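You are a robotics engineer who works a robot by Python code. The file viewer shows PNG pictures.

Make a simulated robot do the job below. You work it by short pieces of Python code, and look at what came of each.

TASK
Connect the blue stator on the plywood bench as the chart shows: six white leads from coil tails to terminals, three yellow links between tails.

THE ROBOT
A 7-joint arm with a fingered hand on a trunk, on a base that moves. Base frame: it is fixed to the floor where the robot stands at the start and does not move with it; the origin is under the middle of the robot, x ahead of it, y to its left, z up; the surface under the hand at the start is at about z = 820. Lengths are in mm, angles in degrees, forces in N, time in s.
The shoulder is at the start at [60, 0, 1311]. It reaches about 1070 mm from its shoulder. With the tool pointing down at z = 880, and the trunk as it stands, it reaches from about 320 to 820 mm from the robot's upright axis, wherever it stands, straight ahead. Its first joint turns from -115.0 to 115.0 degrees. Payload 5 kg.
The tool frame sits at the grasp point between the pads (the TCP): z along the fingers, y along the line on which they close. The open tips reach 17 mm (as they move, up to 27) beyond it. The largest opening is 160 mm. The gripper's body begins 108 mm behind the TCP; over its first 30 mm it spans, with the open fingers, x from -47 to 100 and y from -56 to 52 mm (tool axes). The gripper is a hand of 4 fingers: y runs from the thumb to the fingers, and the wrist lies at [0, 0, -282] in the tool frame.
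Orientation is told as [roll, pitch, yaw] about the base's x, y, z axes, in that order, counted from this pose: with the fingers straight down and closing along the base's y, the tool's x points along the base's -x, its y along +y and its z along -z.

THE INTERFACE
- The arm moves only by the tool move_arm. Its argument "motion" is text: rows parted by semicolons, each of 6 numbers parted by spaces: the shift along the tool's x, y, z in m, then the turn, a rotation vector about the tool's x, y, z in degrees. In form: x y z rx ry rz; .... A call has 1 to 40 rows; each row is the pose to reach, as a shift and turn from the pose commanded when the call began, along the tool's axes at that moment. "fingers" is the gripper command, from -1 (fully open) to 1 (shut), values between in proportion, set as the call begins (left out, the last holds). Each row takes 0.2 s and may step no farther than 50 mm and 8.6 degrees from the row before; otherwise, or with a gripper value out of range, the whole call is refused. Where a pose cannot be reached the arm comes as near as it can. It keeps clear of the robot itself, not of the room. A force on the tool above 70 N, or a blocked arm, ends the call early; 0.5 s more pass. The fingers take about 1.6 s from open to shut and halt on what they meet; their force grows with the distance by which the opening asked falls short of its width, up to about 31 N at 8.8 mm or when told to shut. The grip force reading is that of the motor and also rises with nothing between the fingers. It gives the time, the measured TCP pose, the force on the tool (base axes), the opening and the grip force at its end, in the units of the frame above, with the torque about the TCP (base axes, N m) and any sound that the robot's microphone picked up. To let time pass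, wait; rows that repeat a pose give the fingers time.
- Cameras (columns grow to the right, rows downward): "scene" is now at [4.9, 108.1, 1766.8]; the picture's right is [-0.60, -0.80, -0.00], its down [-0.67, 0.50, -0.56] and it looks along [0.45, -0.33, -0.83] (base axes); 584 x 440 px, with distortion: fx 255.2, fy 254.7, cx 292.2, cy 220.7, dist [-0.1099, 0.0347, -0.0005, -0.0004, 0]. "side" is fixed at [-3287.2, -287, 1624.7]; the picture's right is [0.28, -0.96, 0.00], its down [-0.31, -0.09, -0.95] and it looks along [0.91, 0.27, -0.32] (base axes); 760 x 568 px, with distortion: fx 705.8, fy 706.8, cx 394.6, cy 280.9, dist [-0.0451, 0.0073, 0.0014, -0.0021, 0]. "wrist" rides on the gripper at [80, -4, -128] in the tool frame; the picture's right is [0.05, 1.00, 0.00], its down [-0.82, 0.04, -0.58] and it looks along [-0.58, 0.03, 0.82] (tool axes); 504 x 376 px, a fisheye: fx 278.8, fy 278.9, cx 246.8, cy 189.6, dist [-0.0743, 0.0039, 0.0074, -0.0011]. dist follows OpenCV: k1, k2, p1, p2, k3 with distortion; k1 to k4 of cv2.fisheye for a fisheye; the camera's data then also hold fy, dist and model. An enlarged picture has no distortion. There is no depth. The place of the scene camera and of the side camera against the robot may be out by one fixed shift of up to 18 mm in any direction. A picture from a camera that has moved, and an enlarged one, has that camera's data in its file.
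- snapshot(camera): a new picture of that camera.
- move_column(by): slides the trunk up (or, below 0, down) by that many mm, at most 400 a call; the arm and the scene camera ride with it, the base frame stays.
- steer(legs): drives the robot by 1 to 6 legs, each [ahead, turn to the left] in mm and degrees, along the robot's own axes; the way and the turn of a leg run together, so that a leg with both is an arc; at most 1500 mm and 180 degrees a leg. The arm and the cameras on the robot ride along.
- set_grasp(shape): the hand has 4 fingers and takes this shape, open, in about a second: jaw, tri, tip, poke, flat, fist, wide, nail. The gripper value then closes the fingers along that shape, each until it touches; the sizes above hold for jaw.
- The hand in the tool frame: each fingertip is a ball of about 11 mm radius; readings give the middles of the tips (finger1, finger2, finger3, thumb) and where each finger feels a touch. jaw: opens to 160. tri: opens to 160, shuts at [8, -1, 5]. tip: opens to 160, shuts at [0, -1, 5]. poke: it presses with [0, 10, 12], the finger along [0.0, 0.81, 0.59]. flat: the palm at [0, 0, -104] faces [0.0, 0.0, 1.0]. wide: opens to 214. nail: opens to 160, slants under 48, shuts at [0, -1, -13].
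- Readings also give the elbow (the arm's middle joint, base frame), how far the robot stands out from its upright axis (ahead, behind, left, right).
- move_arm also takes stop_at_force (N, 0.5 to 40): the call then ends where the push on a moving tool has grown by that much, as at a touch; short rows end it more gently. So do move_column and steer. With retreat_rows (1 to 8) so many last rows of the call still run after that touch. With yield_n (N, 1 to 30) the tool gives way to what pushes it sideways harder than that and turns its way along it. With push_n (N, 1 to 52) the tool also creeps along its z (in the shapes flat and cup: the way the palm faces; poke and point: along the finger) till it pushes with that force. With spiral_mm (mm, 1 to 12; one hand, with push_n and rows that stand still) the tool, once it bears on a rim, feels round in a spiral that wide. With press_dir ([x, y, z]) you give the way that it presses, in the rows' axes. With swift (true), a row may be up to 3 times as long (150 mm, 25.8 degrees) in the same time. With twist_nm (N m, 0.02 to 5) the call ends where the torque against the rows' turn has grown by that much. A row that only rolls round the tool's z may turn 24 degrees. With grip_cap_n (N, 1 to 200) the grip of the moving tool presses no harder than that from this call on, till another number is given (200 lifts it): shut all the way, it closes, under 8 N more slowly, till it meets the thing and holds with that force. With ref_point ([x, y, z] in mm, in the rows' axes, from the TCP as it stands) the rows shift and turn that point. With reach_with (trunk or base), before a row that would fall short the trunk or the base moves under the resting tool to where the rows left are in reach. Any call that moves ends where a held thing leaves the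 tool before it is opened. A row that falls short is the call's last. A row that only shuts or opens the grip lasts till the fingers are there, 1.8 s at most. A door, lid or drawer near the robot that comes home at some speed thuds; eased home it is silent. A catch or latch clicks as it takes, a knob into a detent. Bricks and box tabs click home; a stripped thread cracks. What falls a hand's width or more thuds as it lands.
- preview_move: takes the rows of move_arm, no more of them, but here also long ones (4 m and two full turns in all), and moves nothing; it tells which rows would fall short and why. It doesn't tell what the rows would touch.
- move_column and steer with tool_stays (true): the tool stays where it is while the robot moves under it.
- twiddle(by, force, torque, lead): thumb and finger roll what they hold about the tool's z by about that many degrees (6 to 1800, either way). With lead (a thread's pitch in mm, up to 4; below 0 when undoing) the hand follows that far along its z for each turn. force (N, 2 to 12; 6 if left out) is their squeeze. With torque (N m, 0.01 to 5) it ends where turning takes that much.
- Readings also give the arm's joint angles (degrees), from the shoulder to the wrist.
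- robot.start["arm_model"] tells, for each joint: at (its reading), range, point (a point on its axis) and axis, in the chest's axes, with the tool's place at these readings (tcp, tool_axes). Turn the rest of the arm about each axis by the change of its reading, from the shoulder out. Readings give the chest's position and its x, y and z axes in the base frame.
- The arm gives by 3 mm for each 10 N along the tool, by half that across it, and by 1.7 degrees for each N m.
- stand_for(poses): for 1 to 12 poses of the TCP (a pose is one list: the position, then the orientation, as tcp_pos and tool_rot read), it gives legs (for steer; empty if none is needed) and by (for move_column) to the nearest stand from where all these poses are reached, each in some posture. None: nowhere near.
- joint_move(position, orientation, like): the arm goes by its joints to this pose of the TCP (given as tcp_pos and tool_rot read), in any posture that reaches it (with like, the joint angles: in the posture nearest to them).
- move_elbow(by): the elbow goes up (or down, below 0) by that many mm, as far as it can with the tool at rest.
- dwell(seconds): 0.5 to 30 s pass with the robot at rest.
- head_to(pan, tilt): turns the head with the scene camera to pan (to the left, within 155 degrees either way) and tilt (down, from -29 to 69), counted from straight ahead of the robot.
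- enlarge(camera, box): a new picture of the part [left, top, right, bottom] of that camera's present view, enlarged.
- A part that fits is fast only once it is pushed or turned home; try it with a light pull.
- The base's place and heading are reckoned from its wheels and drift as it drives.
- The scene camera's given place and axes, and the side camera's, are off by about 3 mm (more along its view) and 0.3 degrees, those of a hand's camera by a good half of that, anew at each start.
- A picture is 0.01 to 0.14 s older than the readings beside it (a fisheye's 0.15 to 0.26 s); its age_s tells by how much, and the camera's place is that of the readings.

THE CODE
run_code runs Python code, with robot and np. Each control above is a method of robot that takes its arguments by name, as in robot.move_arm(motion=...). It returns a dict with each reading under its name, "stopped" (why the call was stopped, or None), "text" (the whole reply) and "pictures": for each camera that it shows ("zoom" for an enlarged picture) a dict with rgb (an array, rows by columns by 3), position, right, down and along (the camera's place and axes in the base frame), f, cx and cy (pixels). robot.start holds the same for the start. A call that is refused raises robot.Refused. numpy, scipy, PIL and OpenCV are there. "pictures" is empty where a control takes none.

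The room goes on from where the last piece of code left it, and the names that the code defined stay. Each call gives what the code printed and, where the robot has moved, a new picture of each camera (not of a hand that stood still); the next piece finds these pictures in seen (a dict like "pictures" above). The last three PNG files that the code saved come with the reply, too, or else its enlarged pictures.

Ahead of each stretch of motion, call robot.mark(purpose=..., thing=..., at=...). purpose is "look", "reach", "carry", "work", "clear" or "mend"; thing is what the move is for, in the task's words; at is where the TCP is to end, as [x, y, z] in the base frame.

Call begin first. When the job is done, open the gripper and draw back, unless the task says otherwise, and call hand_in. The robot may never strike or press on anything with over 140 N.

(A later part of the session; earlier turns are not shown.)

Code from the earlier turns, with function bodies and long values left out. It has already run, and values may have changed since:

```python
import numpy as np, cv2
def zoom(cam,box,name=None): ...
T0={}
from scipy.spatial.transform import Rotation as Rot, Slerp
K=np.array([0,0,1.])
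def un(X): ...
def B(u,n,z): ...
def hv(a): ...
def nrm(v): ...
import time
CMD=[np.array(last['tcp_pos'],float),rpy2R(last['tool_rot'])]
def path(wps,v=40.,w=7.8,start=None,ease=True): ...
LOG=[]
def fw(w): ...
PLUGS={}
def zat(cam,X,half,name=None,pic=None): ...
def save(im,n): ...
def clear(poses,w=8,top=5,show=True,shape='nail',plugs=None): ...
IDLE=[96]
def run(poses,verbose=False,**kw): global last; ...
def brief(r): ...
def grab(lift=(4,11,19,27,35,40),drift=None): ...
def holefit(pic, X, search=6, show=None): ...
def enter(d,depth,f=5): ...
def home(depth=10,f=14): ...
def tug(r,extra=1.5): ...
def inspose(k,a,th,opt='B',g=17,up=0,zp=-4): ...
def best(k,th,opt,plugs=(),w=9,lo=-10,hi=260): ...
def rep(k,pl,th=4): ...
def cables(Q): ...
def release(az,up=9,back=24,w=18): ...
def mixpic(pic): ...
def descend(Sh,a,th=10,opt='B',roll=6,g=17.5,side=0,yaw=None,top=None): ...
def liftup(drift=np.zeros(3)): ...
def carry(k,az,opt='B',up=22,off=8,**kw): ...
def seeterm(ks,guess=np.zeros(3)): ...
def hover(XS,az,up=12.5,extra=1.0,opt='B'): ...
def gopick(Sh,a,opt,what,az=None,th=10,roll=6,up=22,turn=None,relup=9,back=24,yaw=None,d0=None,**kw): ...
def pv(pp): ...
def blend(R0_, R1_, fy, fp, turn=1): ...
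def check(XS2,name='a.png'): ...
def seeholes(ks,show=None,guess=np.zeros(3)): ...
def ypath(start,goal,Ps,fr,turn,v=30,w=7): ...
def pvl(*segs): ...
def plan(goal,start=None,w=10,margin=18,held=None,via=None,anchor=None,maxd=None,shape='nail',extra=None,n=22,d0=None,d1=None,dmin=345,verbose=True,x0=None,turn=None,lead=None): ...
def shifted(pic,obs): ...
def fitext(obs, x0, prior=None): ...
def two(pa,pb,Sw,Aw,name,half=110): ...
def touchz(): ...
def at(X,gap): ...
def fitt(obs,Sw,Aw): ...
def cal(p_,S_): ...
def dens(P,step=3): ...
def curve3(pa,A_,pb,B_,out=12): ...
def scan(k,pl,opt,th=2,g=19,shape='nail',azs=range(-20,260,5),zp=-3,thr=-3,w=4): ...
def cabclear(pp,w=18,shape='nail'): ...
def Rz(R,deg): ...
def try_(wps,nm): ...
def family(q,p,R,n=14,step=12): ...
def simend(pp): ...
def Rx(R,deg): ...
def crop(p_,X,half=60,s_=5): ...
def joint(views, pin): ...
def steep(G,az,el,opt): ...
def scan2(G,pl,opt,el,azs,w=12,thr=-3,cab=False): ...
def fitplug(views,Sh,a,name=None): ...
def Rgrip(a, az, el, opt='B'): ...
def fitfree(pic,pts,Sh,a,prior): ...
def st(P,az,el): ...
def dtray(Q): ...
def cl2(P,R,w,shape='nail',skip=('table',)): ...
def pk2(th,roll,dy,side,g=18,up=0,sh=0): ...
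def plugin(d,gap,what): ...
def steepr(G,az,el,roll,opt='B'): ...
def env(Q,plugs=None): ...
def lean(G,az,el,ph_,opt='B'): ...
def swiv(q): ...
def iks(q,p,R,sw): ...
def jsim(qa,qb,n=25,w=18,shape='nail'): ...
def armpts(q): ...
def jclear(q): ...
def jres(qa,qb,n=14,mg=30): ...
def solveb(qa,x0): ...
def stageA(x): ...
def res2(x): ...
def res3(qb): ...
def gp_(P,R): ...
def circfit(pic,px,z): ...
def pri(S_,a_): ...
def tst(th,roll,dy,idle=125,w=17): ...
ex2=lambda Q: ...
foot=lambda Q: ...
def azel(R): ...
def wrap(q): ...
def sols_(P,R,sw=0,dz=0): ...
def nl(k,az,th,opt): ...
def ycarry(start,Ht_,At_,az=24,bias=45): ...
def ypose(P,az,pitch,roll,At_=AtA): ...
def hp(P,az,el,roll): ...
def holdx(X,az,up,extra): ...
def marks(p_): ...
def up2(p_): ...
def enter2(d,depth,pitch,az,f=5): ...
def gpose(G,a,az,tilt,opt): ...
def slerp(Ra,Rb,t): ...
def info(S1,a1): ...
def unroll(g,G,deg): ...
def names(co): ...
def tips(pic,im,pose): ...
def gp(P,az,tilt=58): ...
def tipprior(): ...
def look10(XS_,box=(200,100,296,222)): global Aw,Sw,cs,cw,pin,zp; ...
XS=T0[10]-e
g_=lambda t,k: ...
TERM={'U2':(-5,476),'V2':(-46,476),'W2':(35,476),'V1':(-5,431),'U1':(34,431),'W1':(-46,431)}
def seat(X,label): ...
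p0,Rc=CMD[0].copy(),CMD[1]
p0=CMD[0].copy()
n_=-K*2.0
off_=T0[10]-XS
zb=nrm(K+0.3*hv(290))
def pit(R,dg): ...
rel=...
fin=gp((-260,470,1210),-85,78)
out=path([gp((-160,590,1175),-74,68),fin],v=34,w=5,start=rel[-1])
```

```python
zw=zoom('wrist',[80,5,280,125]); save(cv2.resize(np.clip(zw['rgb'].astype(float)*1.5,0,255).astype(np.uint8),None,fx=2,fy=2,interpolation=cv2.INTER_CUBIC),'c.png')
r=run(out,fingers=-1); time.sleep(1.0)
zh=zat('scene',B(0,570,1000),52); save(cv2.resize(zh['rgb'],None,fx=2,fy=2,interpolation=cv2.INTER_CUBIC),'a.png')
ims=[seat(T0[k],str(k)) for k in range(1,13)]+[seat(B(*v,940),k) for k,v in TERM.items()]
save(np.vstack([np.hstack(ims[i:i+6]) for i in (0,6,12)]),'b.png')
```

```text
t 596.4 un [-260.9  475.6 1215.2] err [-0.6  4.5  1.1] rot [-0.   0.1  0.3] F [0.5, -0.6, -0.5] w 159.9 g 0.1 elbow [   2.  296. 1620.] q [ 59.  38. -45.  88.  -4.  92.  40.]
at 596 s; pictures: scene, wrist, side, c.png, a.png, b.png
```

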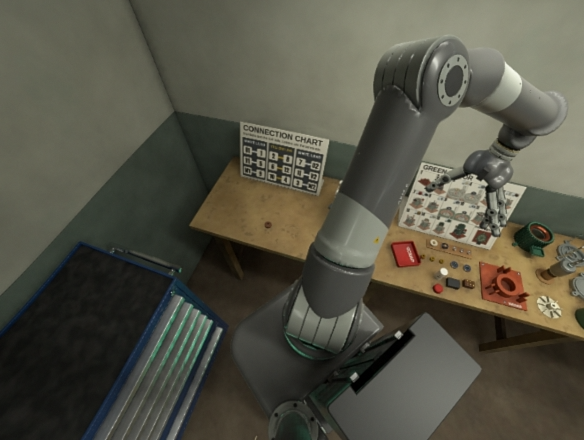

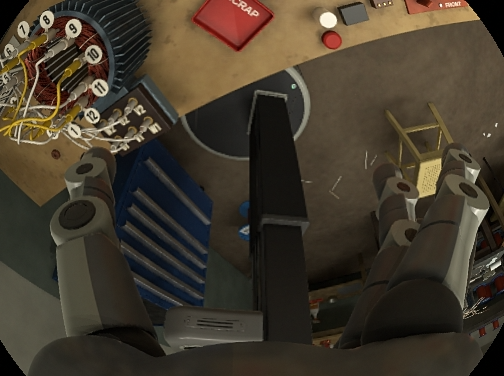

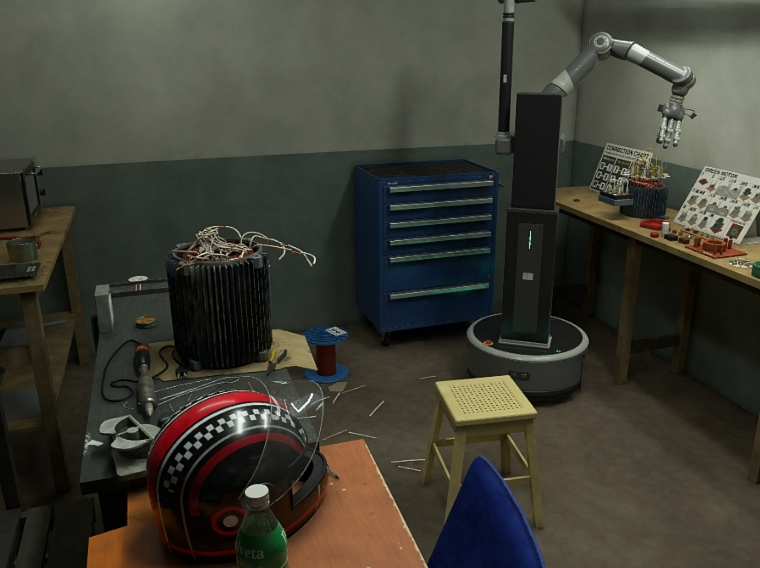

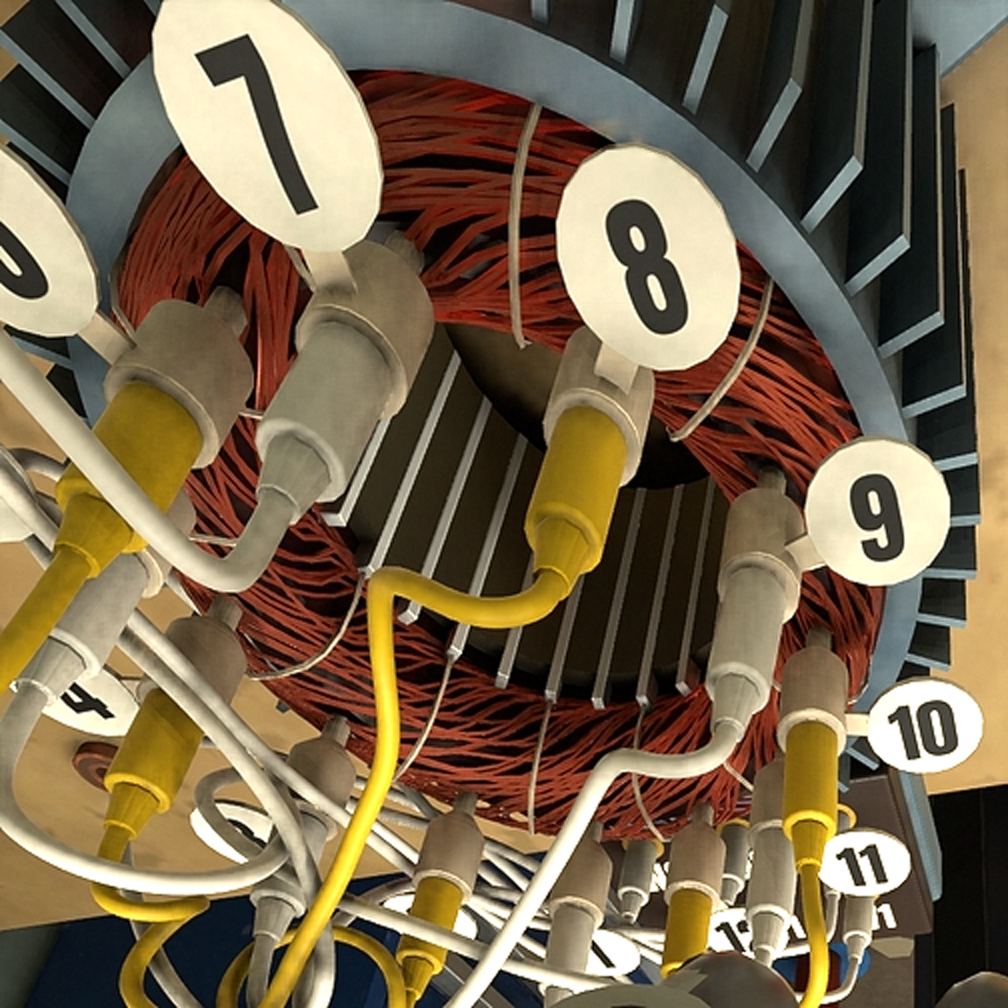

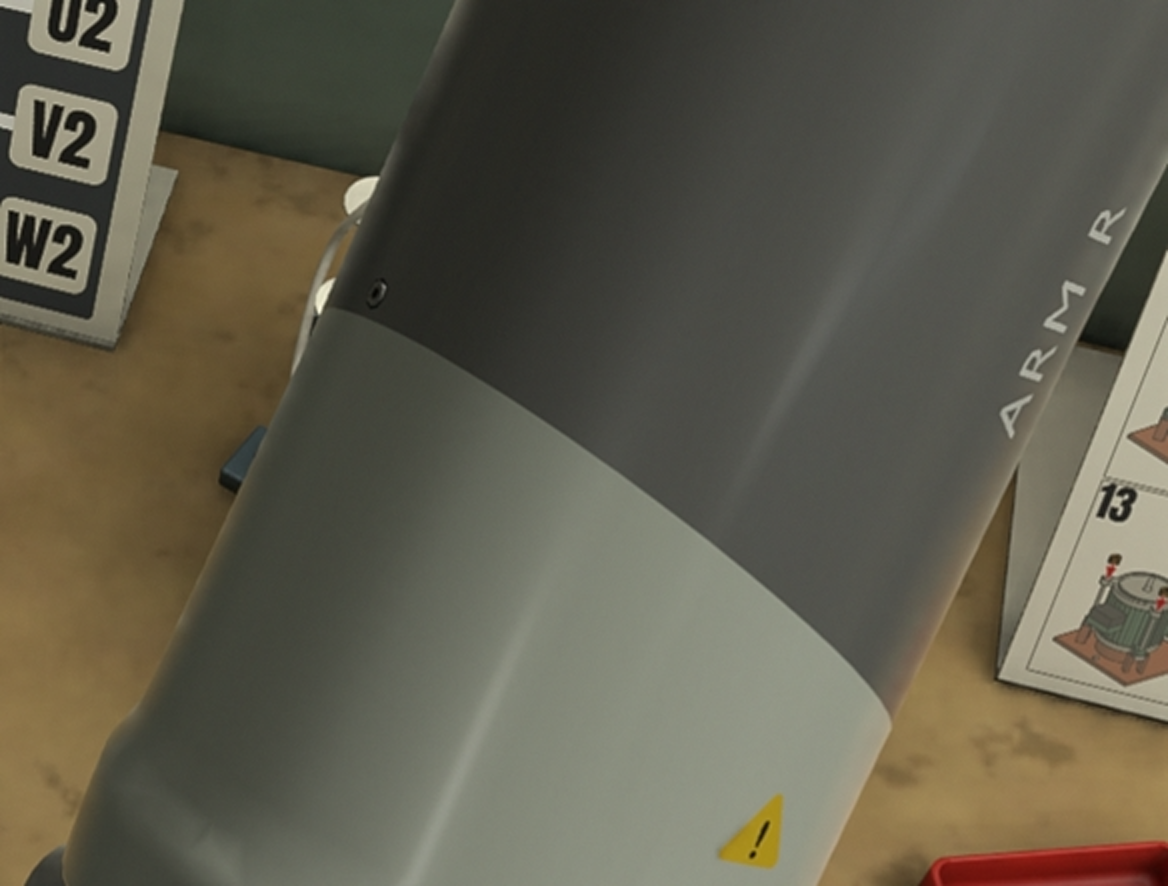

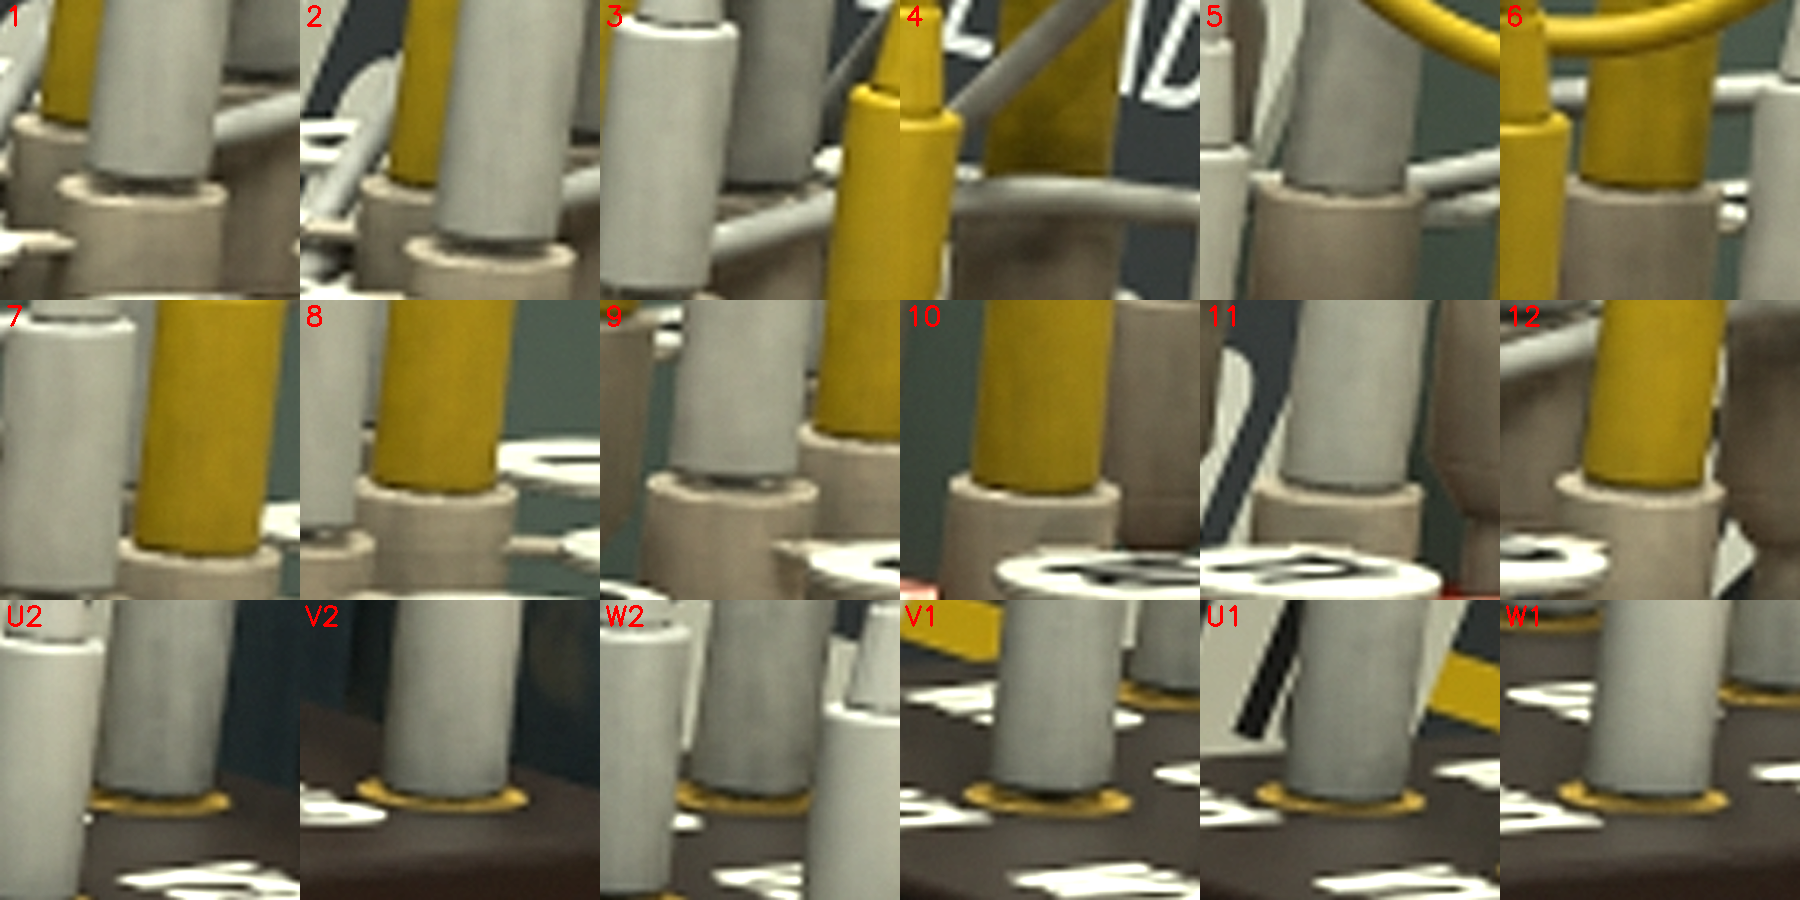

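```python
for i0 in (17,29,153):
    for i in range(i0,i0+4):
        poses,kw,t=LOG[i]; print(i,g_(t,'time'),kw,un(np.array(eval(g_(t,'tcp_pos')))).round(1),g_(t,'contact_force'),'mean',g_(t,'mean force'),'w',g_(t,'width'),g_(t,'heard'))
print('other sounds:',[g_(t,'heard') for _,_,t in LOG if 'heard' in t and g_(t,'heard')!='snap'])
zc=zoom('scene',[230,115,336,200],'a.png')
zt=zoom('wrist',[0,0,180,170]); save(cv2.resize(np.clip(zt['rgb'].astype(float)*1.4,0,255).astype(np.uint8),None,fx=2,fy=2,interpolation=cv2.INTER_CUBIC)[::-1,::-1].copy(),'b.png')
s0=robot.start['pictures']['side']['rgb']; s1=robot.snapshot(camera='side')['pictures']['side']['rgb']
f_=lambda a:cv2.resize(a[120:290,545:760],None,fx=4,fy=4,interpolation=cv2.INTER_CUBIC)
save(np.hstack([f_(s0),f_(s1)]),'c.png')
```

```text
17 41.9 {'stop_at_force': 16} [ -7.  475.3 950.3] [-0.6, -1.1, 10.8] mean  w 1.7 snap
18 43.0 {} [ -7.1 475.3 950.4] [1.2, -2.2, 1.1] mean [0.99, -2.38, 1.67] w 1.6 
19 43.9 {} [ -7.2 475.4 950.7] [0.2, 0.9, -7.9] mean [0.38, 0.86, -7.6] w 1.6 
20 45.6 {'fingers': 0.775} [-16.3 453.5 961.5] [-0.3, -1.0, -0.4] mean  w 18.2 
29 73.6 {'stop_at_force': 14} [ -18.8  681.5 1041.5] [-0.2, 1.9, 10.4] mean  w 2.0 snap
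30 74.5 {} [ -18.7  681.4 1041.7] [-1.0, -0.1, -2.6] mean [-0.29, 0.9, -1.85] w 2.0 
31 77.0 {'fingers': 0.775} [ -42.6  675.8 1058.3] [0.1, 0.0, -0.2] mean  w 17.6 
32 81.1 {} [202.2 539.8 845.6] [0.2, 0.6, 0.9] mean  w 17.6 
153 406.5 {'stop_at_force': 14} [  11.2  675.4 1046. ] [0.1, 2.0, 8.9] mean  w 6.2 snap
154 407.3 {} [   9.9  676.2 1046.3] [-0.6, 1.7, -0.2] mean [0.38, 1.06, 0.43] w 5.6 
155 408.2 {} [  11.5  675.6 1047.5] [0.9, 1.9, -1.2] mean [0.46, 1.53, -1.77] w 5.6 
156 411.7 {'fingers': 0.7875} [  49.9  675.6 1205.6] [0.5, 0.4, 0.1] mean  w 17.2 
other sounds: []
at 596 s; pictures: a.png, b.png, c.png
```

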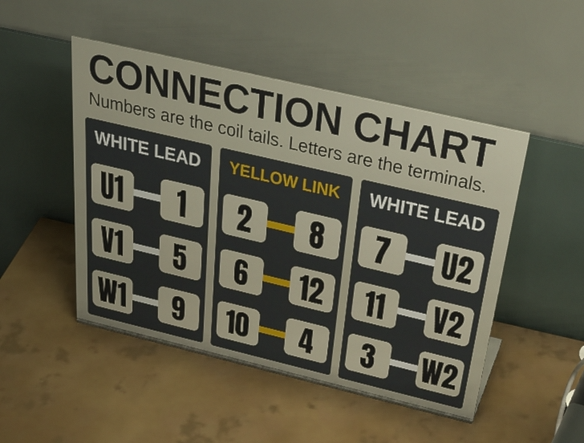

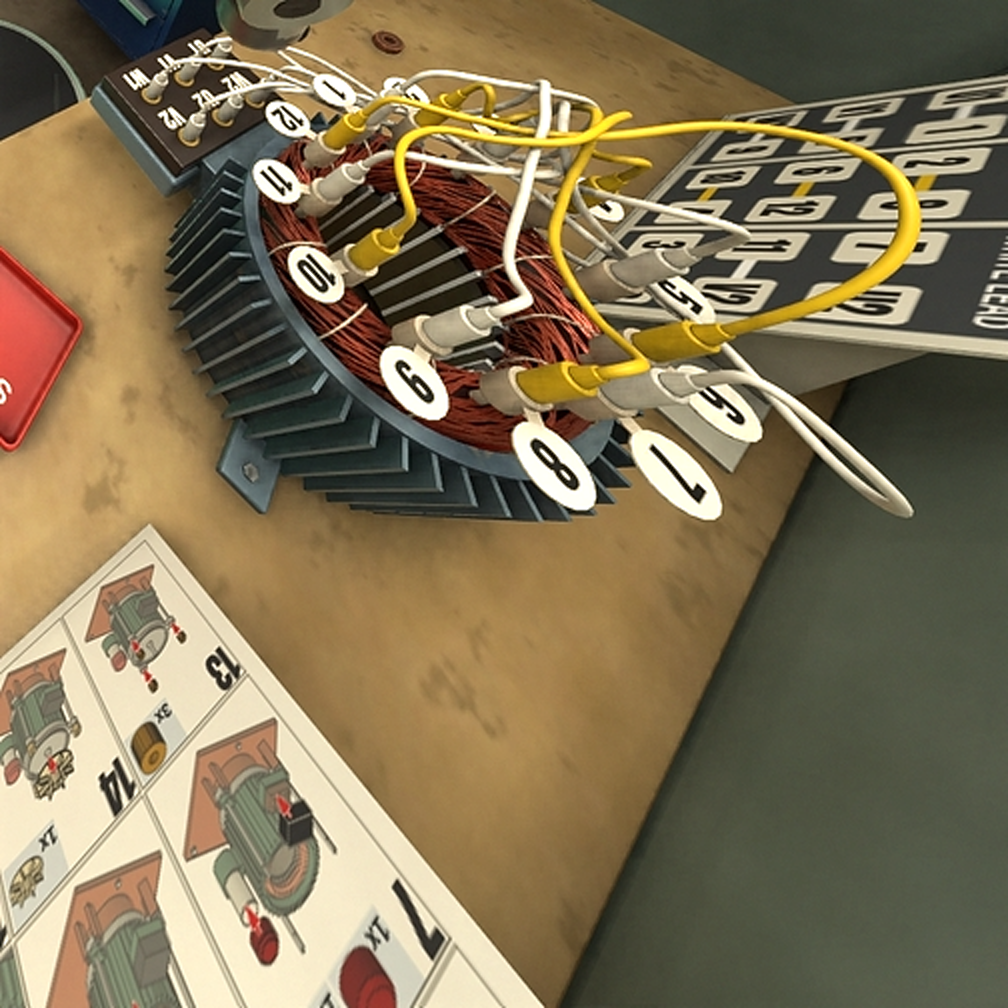

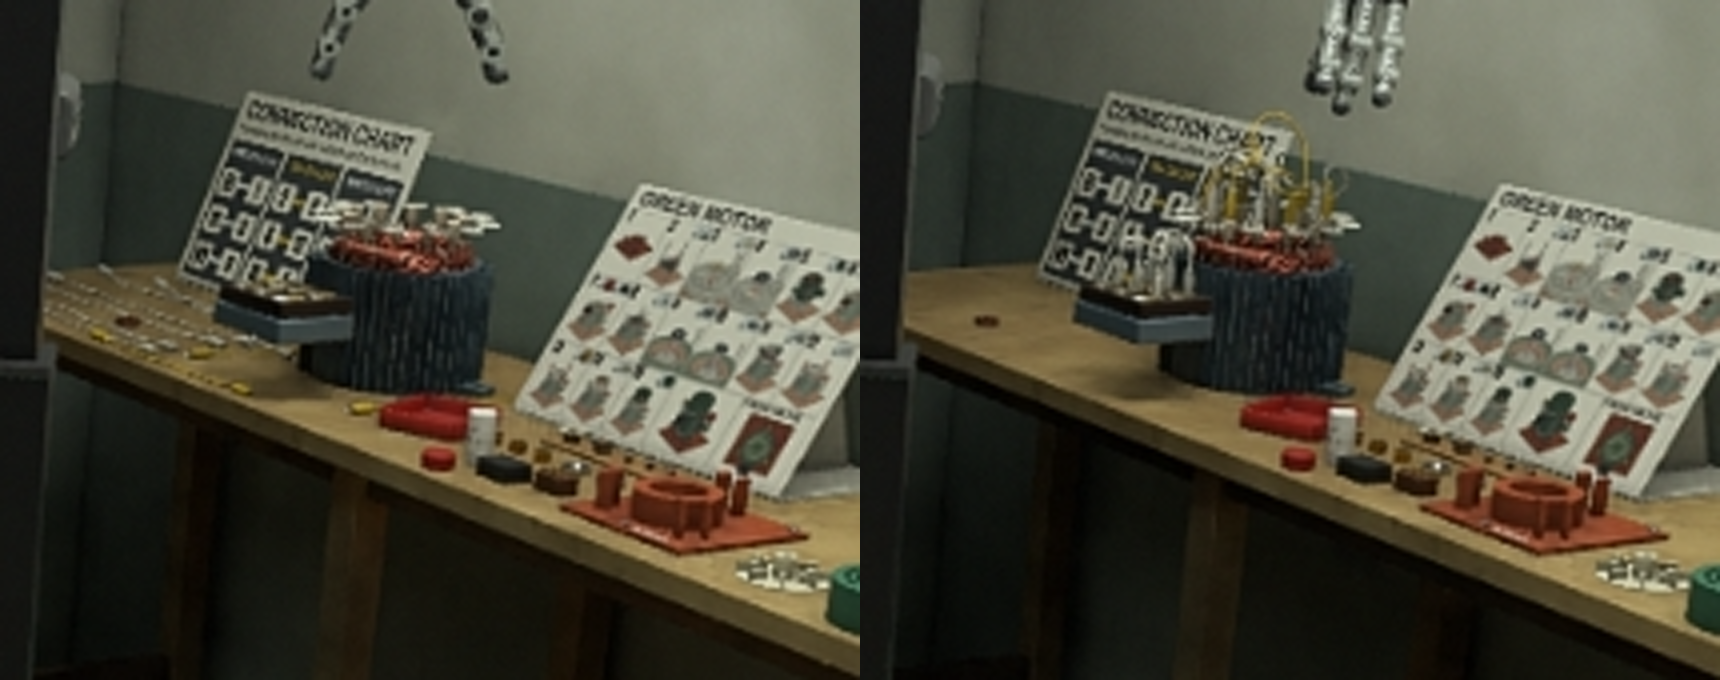

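Request:
hand_in()

```text
Handed in.
```

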